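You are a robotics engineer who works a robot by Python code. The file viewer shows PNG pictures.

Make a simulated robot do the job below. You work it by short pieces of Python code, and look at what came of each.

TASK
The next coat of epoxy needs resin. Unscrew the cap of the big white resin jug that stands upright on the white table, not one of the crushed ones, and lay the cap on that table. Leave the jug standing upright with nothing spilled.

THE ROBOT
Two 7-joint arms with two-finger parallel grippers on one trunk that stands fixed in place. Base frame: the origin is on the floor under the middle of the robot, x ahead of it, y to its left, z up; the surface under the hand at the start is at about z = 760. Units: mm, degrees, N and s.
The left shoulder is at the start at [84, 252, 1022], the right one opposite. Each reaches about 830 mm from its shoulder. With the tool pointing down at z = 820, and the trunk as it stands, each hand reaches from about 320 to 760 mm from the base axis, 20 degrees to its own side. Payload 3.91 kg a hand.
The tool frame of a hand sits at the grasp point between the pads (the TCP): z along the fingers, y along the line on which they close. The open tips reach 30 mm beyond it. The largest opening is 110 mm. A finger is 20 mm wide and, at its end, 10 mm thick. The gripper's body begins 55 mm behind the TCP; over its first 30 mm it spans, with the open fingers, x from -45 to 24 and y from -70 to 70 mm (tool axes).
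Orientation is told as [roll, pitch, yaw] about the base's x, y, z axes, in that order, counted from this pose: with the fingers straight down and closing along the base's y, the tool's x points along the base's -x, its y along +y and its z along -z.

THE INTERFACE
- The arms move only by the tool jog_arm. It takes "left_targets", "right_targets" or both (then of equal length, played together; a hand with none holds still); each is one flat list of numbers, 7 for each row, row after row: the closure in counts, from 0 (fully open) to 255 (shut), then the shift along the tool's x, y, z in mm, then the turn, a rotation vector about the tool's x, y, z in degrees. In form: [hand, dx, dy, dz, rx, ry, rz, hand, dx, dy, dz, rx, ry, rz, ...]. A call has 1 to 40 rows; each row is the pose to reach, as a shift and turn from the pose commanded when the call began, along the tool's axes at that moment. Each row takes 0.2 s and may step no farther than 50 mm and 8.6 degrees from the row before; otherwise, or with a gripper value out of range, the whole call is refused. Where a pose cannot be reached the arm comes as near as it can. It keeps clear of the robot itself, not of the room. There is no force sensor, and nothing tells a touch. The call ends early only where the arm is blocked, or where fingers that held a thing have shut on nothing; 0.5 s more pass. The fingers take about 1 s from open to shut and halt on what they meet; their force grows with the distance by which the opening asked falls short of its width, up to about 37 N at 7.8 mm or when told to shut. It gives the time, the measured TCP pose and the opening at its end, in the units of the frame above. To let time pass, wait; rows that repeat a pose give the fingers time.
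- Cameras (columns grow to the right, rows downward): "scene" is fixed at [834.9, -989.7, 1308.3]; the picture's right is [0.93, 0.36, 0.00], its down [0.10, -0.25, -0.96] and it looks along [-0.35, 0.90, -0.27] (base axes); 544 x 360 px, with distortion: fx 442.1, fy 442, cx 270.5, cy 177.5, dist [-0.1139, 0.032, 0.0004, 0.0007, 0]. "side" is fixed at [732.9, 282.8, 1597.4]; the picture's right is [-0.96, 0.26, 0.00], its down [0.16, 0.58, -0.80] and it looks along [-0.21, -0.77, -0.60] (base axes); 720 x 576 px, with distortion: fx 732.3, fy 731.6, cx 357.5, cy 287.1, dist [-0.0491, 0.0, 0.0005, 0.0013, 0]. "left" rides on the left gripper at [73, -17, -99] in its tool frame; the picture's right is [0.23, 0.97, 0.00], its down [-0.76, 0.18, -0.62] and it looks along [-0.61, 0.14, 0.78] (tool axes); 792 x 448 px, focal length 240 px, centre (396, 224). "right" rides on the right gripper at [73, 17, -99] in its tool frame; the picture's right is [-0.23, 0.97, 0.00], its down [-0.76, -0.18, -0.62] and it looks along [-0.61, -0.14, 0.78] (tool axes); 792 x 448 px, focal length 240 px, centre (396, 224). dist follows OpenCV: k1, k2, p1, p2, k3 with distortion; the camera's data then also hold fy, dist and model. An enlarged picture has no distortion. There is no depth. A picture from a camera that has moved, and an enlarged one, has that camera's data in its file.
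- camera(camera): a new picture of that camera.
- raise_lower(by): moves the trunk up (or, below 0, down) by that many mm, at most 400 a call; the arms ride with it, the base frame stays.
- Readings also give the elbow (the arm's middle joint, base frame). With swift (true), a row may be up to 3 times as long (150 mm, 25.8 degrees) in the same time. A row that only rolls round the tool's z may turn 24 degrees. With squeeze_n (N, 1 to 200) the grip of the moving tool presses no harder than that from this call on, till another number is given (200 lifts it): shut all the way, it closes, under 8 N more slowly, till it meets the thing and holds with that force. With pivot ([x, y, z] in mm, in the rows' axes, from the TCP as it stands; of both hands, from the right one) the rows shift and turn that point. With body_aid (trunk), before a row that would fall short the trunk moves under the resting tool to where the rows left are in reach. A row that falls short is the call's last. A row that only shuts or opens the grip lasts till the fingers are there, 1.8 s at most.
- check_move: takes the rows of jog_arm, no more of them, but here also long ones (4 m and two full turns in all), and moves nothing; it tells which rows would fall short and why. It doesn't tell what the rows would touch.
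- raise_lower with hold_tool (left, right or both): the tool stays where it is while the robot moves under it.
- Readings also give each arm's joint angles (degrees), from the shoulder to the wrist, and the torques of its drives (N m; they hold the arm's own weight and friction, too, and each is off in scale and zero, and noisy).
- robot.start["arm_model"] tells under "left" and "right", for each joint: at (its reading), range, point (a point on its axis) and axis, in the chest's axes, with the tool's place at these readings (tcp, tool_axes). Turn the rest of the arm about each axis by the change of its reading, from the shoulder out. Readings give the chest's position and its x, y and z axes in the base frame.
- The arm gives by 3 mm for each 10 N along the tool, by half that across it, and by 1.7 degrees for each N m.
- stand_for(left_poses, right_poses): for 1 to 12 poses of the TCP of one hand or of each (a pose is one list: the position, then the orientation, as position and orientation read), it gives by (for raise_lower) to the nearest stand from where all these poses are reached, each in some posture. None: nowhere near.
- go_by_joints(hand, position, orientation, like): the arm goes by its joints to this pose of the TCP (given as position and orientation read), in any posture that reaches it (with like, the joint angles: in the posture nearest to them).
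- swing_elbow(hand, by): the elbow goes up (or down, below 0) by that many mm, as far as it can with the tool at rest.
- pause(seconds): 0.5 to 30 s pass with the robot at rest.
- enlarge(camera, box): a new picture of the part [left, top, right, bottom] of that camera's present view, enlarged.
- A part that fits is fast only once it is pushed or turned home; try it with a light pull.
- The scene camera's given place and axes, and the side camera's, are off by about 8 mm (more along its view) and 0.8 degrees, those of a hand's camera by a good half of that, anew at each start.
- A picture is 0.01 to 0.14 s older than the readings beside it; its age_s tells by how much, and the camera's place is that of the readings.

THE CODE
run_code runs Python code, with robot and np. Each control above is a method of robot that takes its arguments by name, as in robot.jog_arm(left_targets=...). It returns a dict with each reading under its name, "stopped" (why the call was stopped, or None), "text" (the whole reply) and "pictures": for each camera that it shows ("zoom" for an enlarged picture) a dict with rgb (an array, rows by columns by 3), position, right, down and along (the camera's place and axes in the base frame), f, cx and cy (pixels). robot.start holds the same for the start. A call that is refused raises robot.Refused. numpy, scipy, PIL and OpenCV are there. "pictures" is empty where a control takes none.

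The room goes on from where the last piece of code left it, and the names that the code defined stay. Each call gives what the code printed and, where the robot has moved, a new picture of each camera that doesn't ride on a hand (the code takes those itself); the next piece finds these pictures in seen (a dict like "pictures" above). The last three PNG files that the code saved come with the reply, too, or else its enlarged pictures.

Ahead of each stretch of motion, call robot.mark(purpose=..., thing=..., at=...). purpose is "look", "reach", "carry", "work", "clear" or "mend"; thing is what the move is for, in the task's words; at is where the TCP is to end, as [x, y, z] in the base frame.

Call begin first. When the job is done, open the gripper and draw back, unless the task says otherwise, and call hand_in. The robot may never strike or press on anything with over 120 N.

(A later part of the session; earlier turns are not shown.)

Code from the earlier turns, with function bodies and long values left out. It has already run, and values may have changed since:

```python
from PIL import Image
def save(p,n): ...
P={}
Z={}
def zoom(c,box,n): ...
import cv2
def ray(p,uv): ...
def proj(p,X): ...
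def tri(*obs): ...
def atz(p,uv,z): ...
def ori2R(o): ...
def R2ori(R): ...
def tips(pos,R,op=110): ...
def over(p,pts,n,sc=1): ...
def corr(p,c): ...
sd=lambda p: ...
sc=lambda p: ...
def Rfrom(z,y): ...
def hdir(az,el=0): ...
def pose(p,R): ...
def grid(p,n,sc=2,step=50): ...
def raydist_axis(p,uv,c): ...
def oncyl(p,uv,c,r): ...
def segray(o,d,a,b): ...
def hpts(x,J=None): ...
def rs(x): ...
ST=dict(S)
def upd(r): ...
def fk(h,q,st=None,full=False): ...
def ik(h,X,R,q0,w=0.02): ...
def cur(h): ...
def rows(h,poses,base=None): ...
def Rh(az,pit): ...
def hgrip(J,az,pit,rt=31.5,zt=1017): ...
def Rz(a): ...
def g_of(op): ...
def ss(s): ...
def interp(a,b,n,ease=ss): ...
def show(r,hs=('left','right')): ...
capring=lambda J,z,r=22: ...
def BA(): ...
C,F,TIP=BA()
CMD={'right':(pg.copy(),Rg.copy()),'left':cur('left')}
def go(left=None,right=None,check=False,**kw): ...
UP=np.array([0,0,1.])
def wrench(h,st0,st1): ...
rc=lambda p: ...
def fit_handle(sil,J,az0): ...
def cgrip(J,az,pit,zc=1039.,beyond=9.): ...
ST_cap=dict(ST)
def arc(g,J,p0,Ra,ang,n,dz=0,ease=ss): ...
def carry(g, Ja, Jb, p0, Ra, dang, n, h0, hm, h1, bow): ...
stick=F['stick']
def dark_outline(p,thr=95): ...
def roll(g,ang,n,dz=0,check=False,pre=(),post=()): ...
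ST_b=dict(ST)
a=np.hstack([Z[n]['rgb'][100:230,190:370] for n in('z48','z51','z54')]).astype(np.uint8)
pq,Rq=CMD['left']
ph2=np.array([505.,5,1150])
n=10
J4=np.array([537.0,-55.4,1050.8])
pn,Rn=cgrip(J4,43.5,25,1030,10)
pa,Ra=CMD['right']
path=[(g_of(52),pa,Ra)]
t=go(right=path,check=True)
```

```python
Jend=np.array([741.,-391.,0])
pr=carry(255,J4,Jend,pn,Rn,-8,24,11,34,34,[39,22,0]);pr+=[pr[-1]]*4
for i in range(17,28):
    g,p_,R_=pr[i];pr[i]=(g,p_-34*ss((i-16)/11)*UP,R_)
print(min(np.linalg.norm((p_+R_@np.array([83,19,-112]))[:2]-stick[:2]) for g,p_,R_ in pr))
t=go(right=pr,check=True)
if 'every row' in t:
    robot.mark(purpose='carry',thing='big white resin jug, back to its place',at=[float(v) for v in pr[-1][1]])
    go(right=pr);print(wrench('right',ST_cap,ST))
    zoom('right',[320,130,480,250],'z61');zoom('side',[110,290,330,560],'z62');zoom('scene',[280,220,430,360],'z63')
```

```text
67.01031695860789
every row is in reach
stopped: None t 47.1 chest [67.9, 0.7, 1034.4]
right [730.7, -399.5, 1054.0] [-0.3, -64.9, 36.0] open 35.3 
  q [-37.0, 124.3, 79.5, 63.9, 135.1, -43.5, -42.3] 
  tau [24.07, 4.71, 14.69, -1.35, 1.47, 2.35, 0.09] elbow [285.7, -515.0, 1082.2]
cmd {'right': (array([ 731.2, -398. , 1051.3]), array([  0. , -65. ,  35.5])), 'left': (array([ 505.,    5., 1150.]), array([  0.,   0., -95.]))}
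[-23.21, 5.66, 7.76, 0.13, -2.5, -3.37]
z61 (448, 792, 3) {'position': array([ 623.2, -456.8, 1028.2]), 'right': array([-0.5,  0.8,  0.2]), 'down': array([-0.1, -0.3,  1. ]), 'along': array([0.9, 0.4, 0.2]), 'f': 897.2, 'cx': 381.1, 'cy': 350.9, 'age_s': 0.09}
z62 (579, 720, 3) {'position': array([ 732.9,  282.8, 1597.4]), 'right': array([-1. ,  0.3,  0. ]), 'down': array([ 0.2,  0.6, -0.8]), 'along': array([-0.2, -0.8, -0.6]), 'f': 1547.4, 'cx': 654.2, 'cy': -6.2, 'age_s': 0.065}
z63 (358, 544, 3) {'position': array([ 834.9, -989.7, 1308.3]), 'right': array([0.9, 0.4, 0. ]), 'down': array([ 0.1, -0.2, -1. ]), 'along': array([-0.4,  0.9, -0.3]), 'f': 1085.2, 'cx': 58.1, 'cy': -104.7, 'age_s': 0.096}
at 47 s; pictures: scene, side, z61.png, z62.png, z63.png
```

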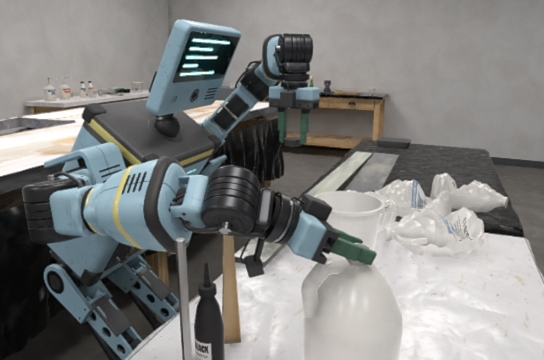

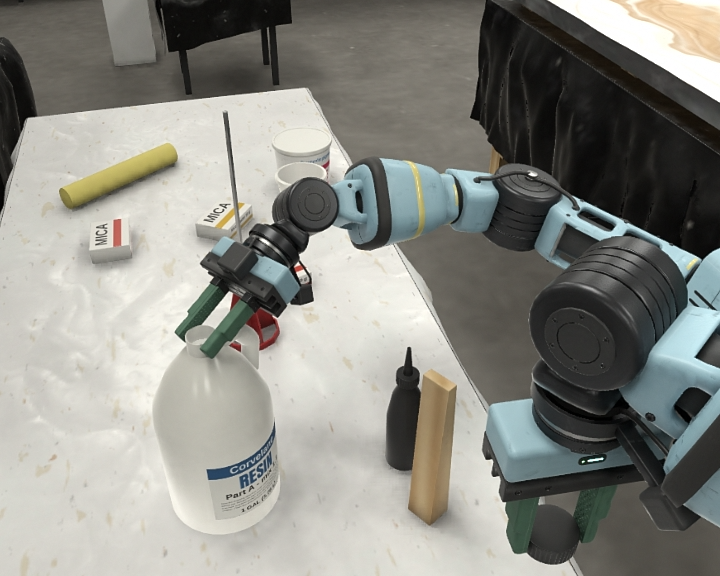

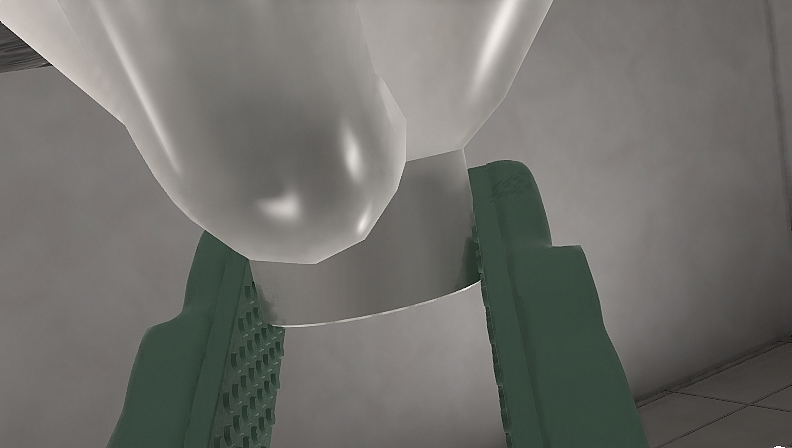

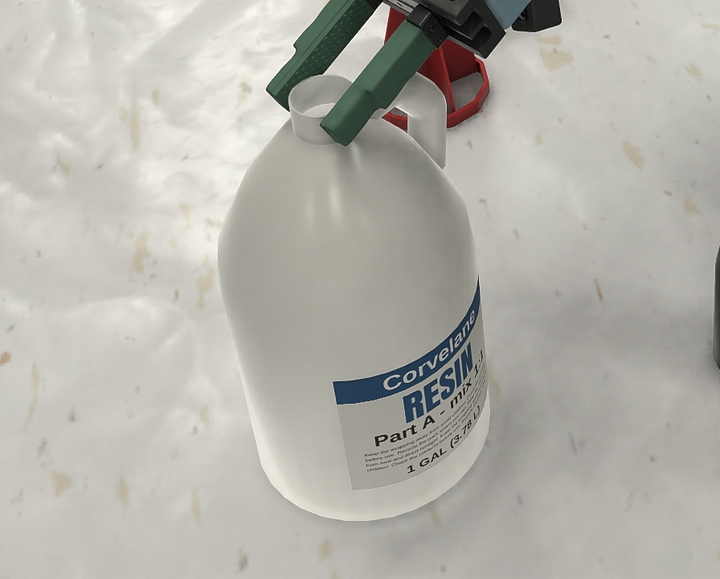

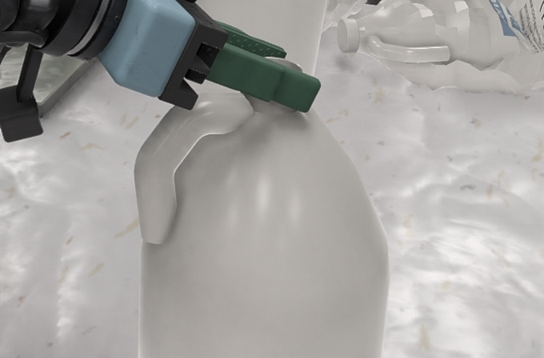

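```python
pa,Ra=CMD['right'];pd=pa-4*UP
pe=pd-130*Ra[:,2]+45*UP+np.array([-30,0,0])
path=[(255,pa-2*UP,Ra),(255,pd,Ra),(g_of(60),pd,Ra)]+interp((g_of(62),pd,Ra),(0,pe,Ra),8)
t=go(right=path,check=True)
if 'every row' in t:
    robot.mark(purpose='clear',thing='big white resin jug',at=[float(v) for v in pe])
    go(right=path)
    PL2=robot.camera(camera='left')['pictures']['left'];PS2=robot.camera(camera='side')['pictures']['side'];PR4=robot.camera(camera='right')['pictures']['right']
    zoom('side',[380,440,500,536],'z64');zoom('scene',[205,235,325,350],'z65')
    grid(PL2,'g1.png',2);grid(Z['z64'],'g2.png',1);grid(Z['z65'],'g3.png',2)
```

```text
every row is in reach
stopped: None t 49.9 chest [67.3, 0.9, 1033.1]
right [603.4, -467.1, 1147.5] [0.0, -65.0, 35.6] open 108.0 
  q [-18.3, 107.0, 78.4, 77.9, 128.0, -58.7, -32.3] 
  tau [11.55, 9.79, 9.04, -0.74, 0.5, 0.7, -0.09] elbow [187.6, -559.5, 1092.3]
cmd {'right': (array([ 605.3, -466.4, 1147.3]), array([ -0. , -65. ,  35.5])), 'left': (array([ 505.,    5., 1150.]), array([  0.,   0., -95.]))}
z64 (579, 720, 3) {'position': array([ 732.9,  282.8, 1597.4]), 'right': array([-1. ,  0.3,  0. ]), 'down': array([ 0.2,  0.6, -0.8]), 'along': array([-0.2, -0.8, -0.6]), 'f': 4348.4, 'cx': -132.3, 'cy': -910.5, 'age_s': 0.094}
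z65 (358, 544, 3) {'position': array([ 834.9, -989.7, 1308.3]), 'right': array([0.9, 0.4, 0. ]), 'down': array([ 0.1, -0.2, -1. ]), 'along': array([-0.4,  0.9, -0.3]), 'f': 1338.2, 'cx': 289.2, 'cy': -174.4, 'age_s': 0.092}
at 50 s; pictures: scene, side, g1.png, g2.png, g3.png
```

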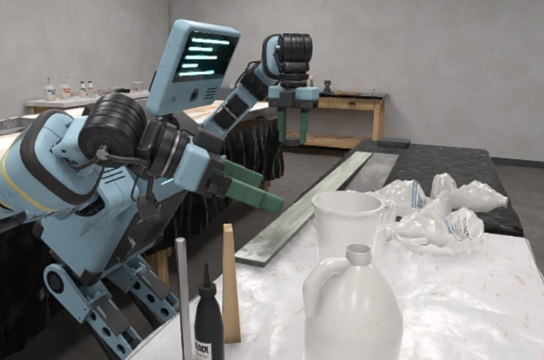

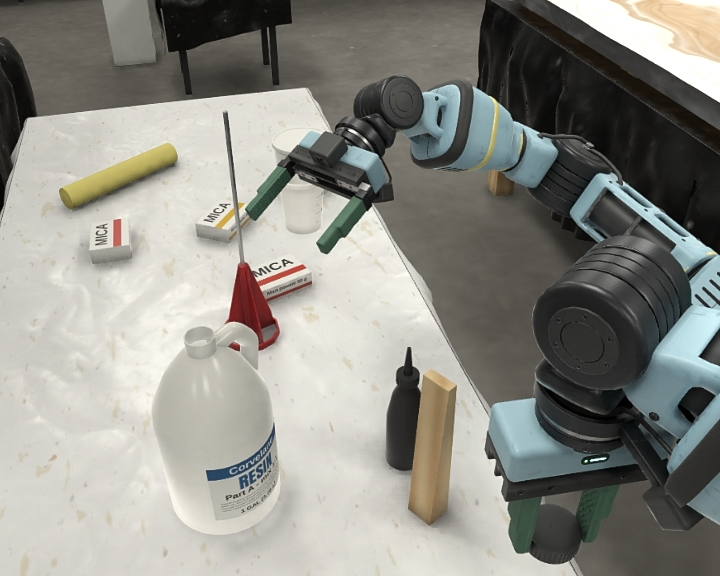

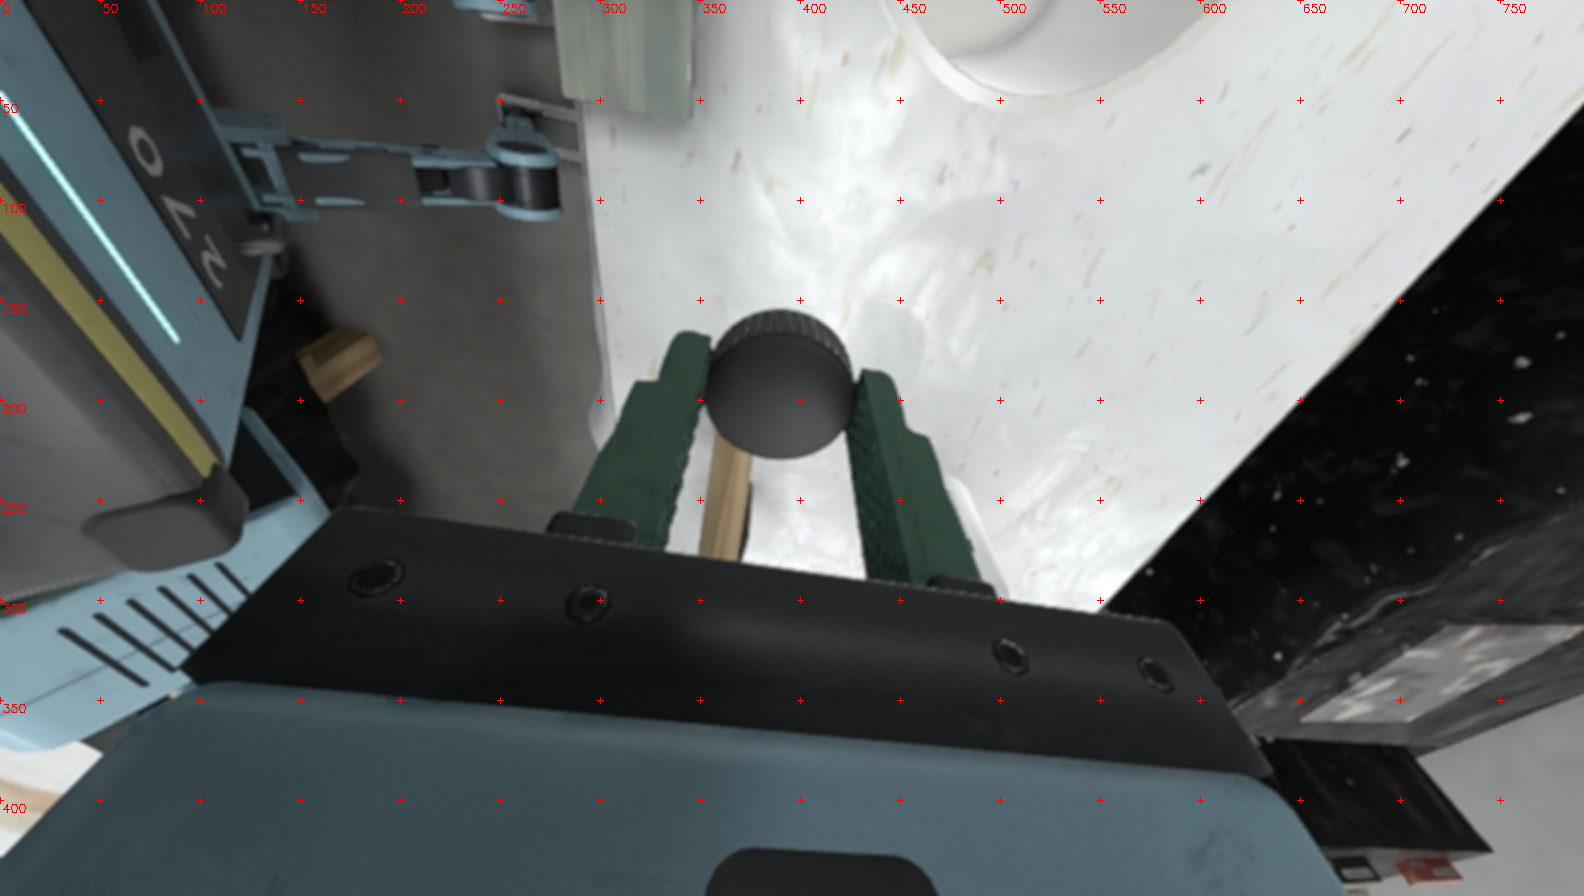

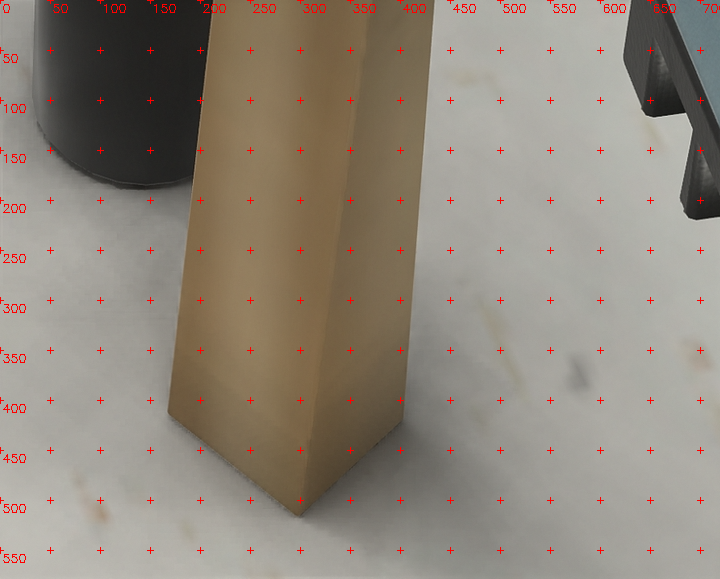

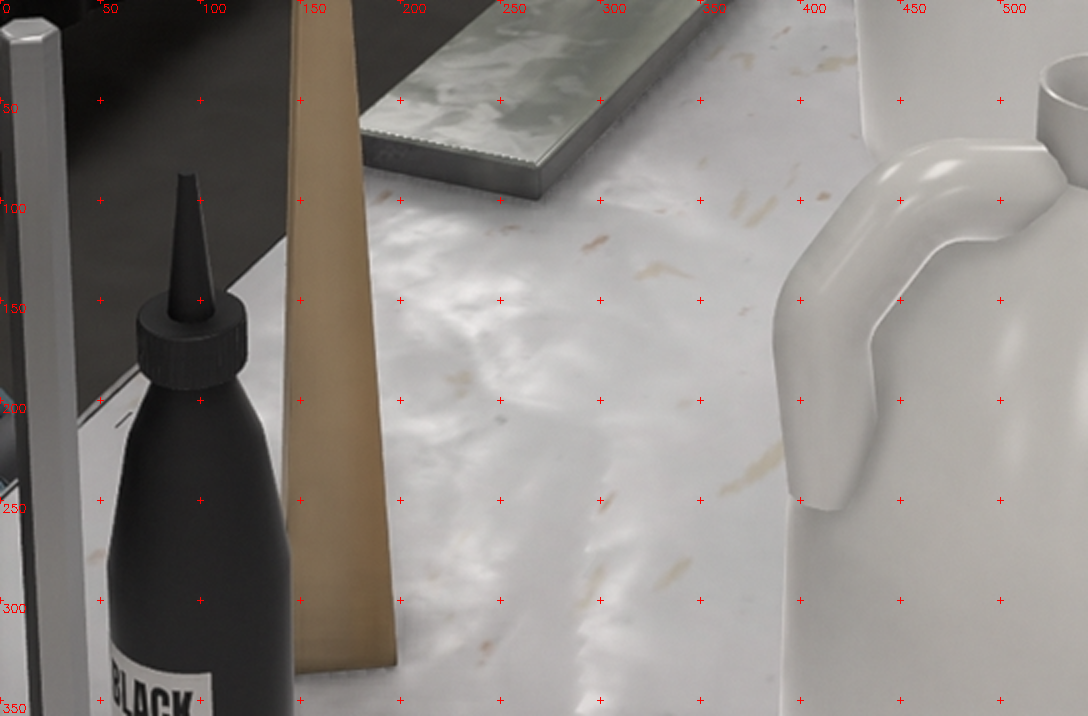

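```python
print('stick corner',tri((sd(Z['z64']),(167,412)),(sc(Z['z65']),(198,333))))
print('speck',tri((sd(Z['z64']),(100,513)),(sc(Z['z65']),(244,323))))
print('speck2',tri((corr(PL2,C['left']),(369,79)),(sc(Z['z65']),(298,121))))
pa,Ra=CMD['left']
def lay(xy,z,dy,n=14):
    pb=np.array([*xy,z]);out=[]
    for i in range(1,n+1):
        t=i/n;s=ss(min(1,t/.7));p_=pa+(pb-pa)*s;p_[2]=pa[2]+(z-pa[2])*ss(t);out.append((255,p_,Rz(dy*s)@Ra))
    return out
for xy in[(510,-70),(500,-40)]:
    for dy in(0,-30): print(xy,dy);go(left=lay(xy,788.,dy),check=True)
```

```text
stick corner (array([ 503.7, -299.1,  762.8]), [0.4, 0.4])
speck (array([ 526.9, -277.3,  762.4]), [0.0, 0.0])
speck2 (array([458.5,   8.2, 761.1]), [3.4, 3.4])
(510, -70) 0
every row is in reach
(510, -70) -30
every row is in reach
(500, -40) 0
every row is in reach
(500, -40) -30
every row is in reach
at 50 s; pictures: scene, side
```

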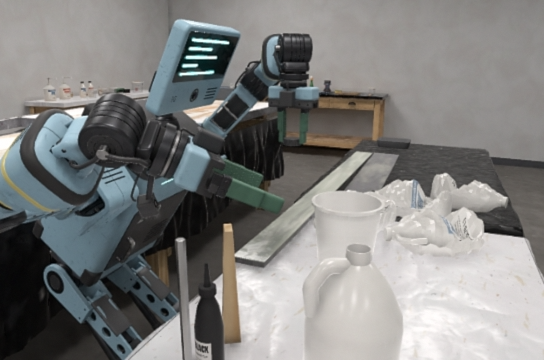

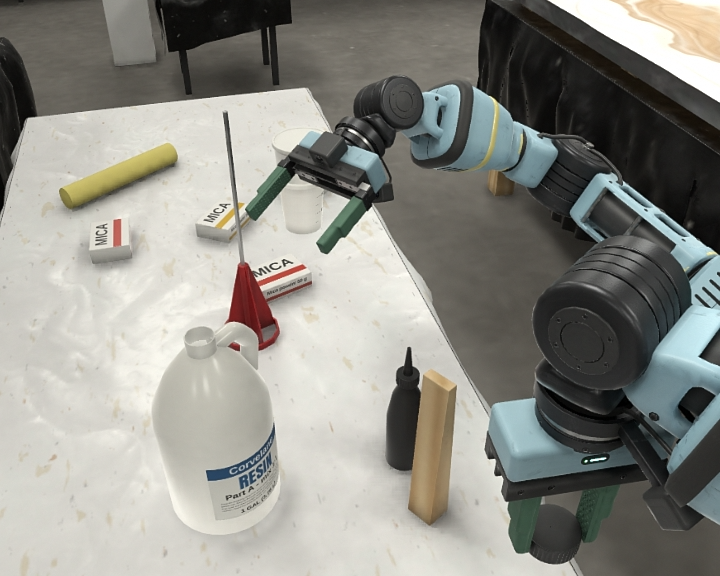

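```python
path=lay((510,-65),795.5,0,16)
robot.mark(purpose='carry',thing='cap, onto the white table',at=[float(v) for v in path[-1][1]])
go(left=path)
zoom('scene',[250,255,325,315],'z66');zoom('left',[260,90,500,270],'z67');
```

```text
stopped: None t 53.3 chest [67.4, 0.9, 1033.0]
left [510.1, -63.4, 795.5] [0.0, -0.1, -95.3] open 42.1 
  q [141.8, -4.7, -119.8, 79.0, -64.7, 64.5, 158.1] 
  tau [13.99, 1.72, 7.75, -2.52, -0.03, 0.13, 0.07] elbow [406.1, 196.7, 1104.0]
cmd {'right': (array([ 605.3, -466.4, 1147.3]), array([ -0. , -65. ,  35.5])), 'left': (array([510. , -65. , 795.5]), array([  0.,   0., -95.]))}
z66 (358, 544, 3) {'position': array([ 834.9, -989.7, 1308.3]), 'right': array([0.9, 0.4, 0. ]), 'down': array([ 0.1, -0.2, -1. ]), 'along': array([-0.4,  0.9, -0.3]), 'f': 2579.1, 'cx': 171.7, 'cy': -454.1, 'age_s': 0.088}
z67 (448, 792, 3) {'position': array([499.9,  10.2, 893. ]), 'right': array([ 1. ,  0.1, -0. ]), 'down': array([ 0.1, -0.8,  0.6]), 'along': array([ 0.1, -0.6, -0.8]), 'f': 598.1, 'cx': 435.8, 'cy': 333.5, 'age_s': 0.093}
at 53 s; pictures: scene, side, z66.png, z67.png
```

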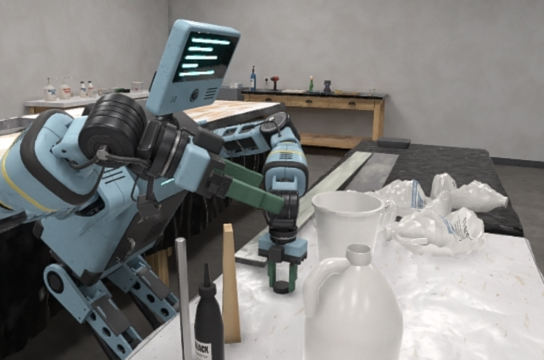

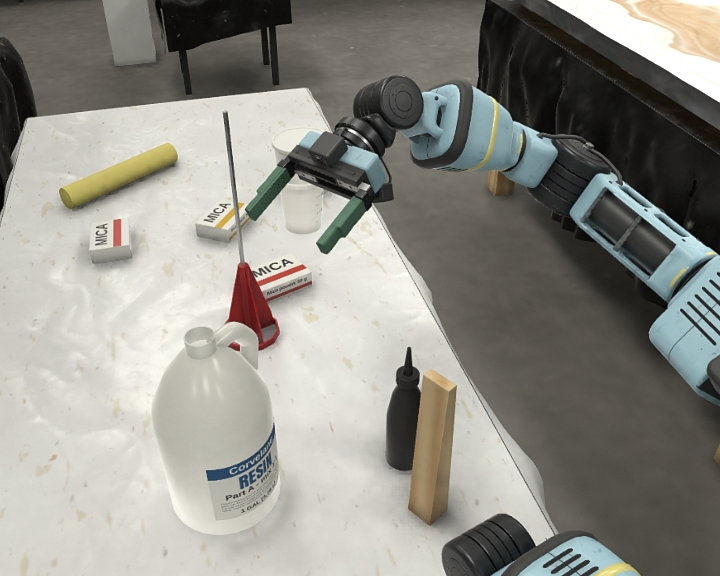

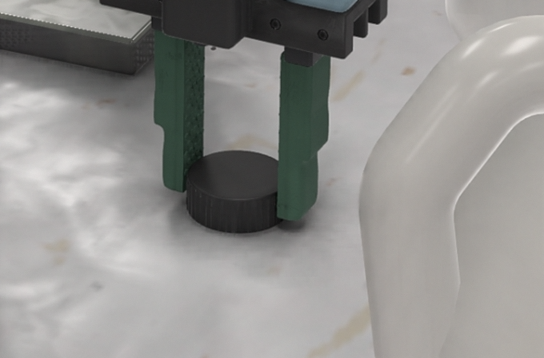

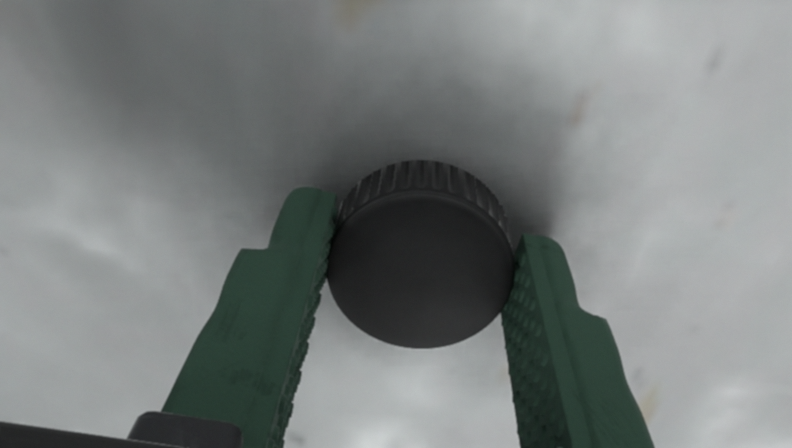

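```python
pa,Ra=CMD['left'];pd=pa-2*UP;pe=np.array([485.,-35,1010])
path=[(255,pd,Ra),(g_of(62),pd,Ra)]
for i in range(1,10):
    t=i/9;p_=pd+(pe-pd)*ss(max(0,(t-.25)/.75));p_[2]=pd[2]+(pe[2]-pd[2])*ss(t);path.append((round(g_of(62)*(1-ss(t))),p_,Ra))
t=go(left=path,check=True)
if 'every row' in t:
    robot.mark(purpose='clear',thing='cap on the white table',at=[float(v) for v in pe])
    go(left=path)
    zoom('scene',[165,180,420,360],'z68');save(robot.camera(camera='left')['pictures']['left'],'l.png')
    E={c:robot.camera(camera=c)['pictures'][c] for c in('side','scene')}
    d=[np.clip(np.abs(E[c]['rgb'].astype(int)-P[c]['rgb'].astype(int))*3,0,255).astype(np.uint8) for c in E]
    Image.fromarray(np.hstack([d[0],cv2.resize(d[1],(870,576))])).save('diff.png')
```

```text
every row is in reach
stopped: None t 56.2 chest [67.3, 1.0, 1033.0]
left [486.4, -33.9, 1010.3] [0.3, 0.0, -95.0] open 108.0 
  q [160.6, 4.1, -106.4, 81.5, -52.6, 84.2, 155.1] 
  tau [12.97, 3.22, 8.09, -4.34, -0.08, 0.29, 0.07] elbow [359.2, 246.6, 1210.6]
cmd {'right': (array([ 605.3, -466.4, 1147.3]), array([ -0. , -65. ,  35.5])), 'left': (array([ 485.,  -35., 1010.]), array([  0.,   0., -95.]))}
z68 (358, 544, 3) {'position': array([ 834.9, -989.7, 1308.3]), 'right': array([0.9, 0.4, 0. ]), 'down': array([ 0.1, -0.2, -1. ]), 'along': array([-0.4,  0.9, -0.3]), 'f': 853.2, 'cx': 227.7, 'cy': -5.0, 'age_s': 0.067}
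at 56 s; pictures: scene, side, z68.png, l.png, diff.png
```

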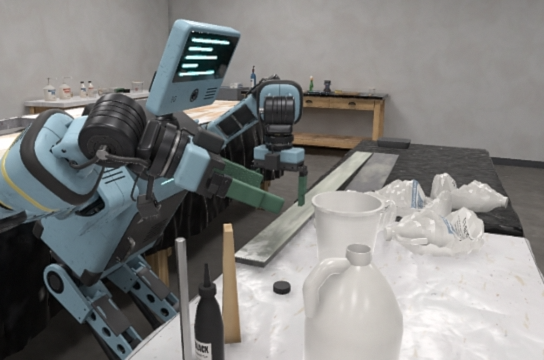

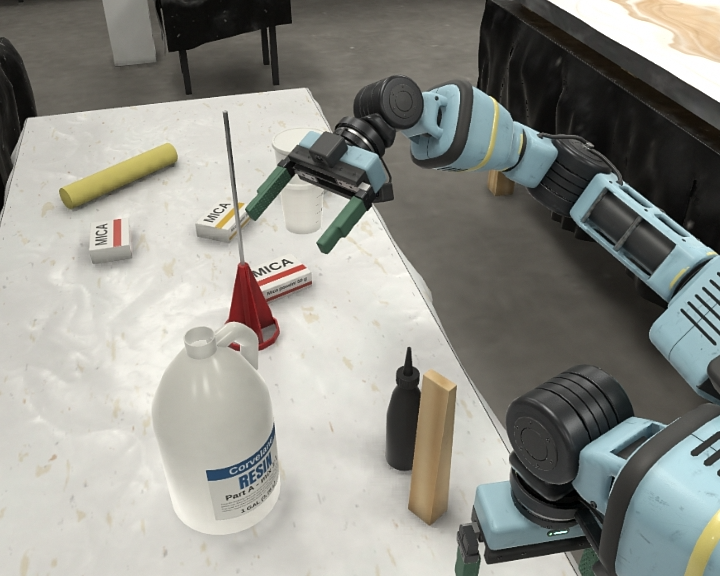

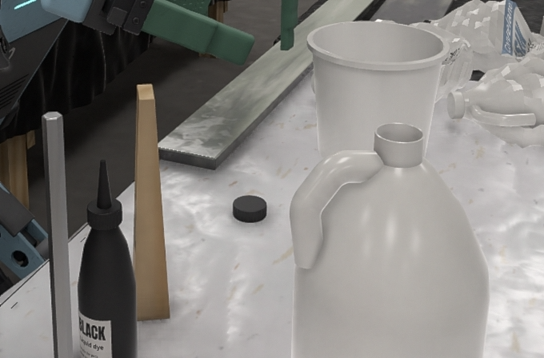

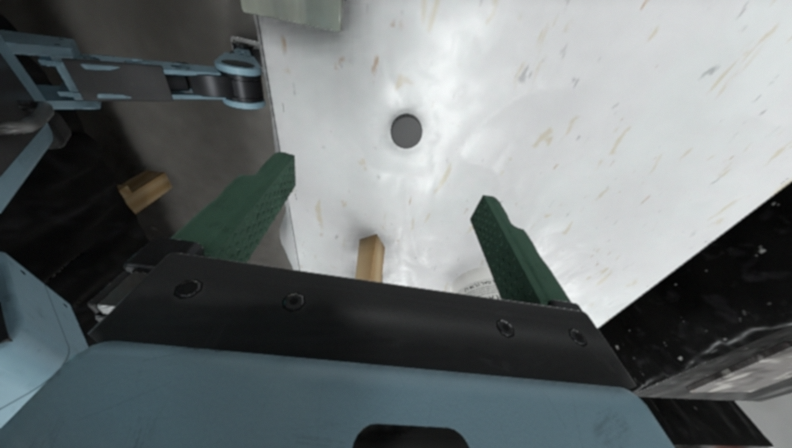

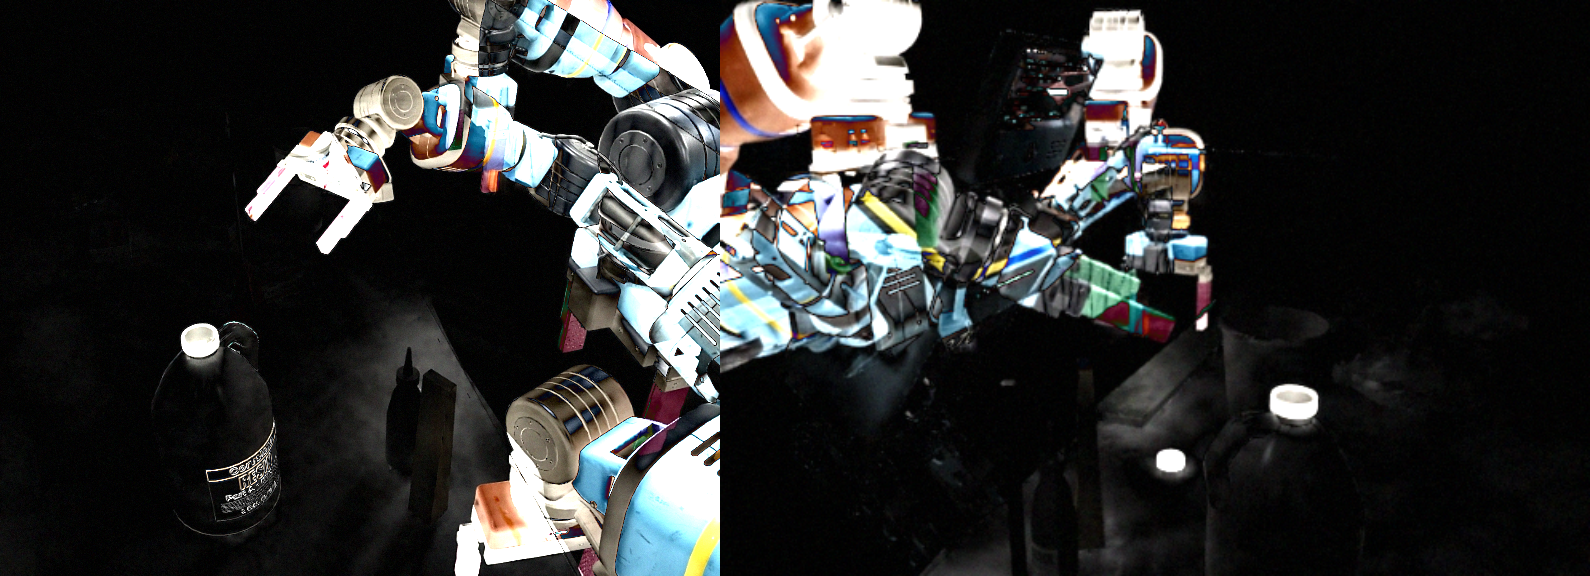

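Request:
hand_in()

```text
Handed in.
```

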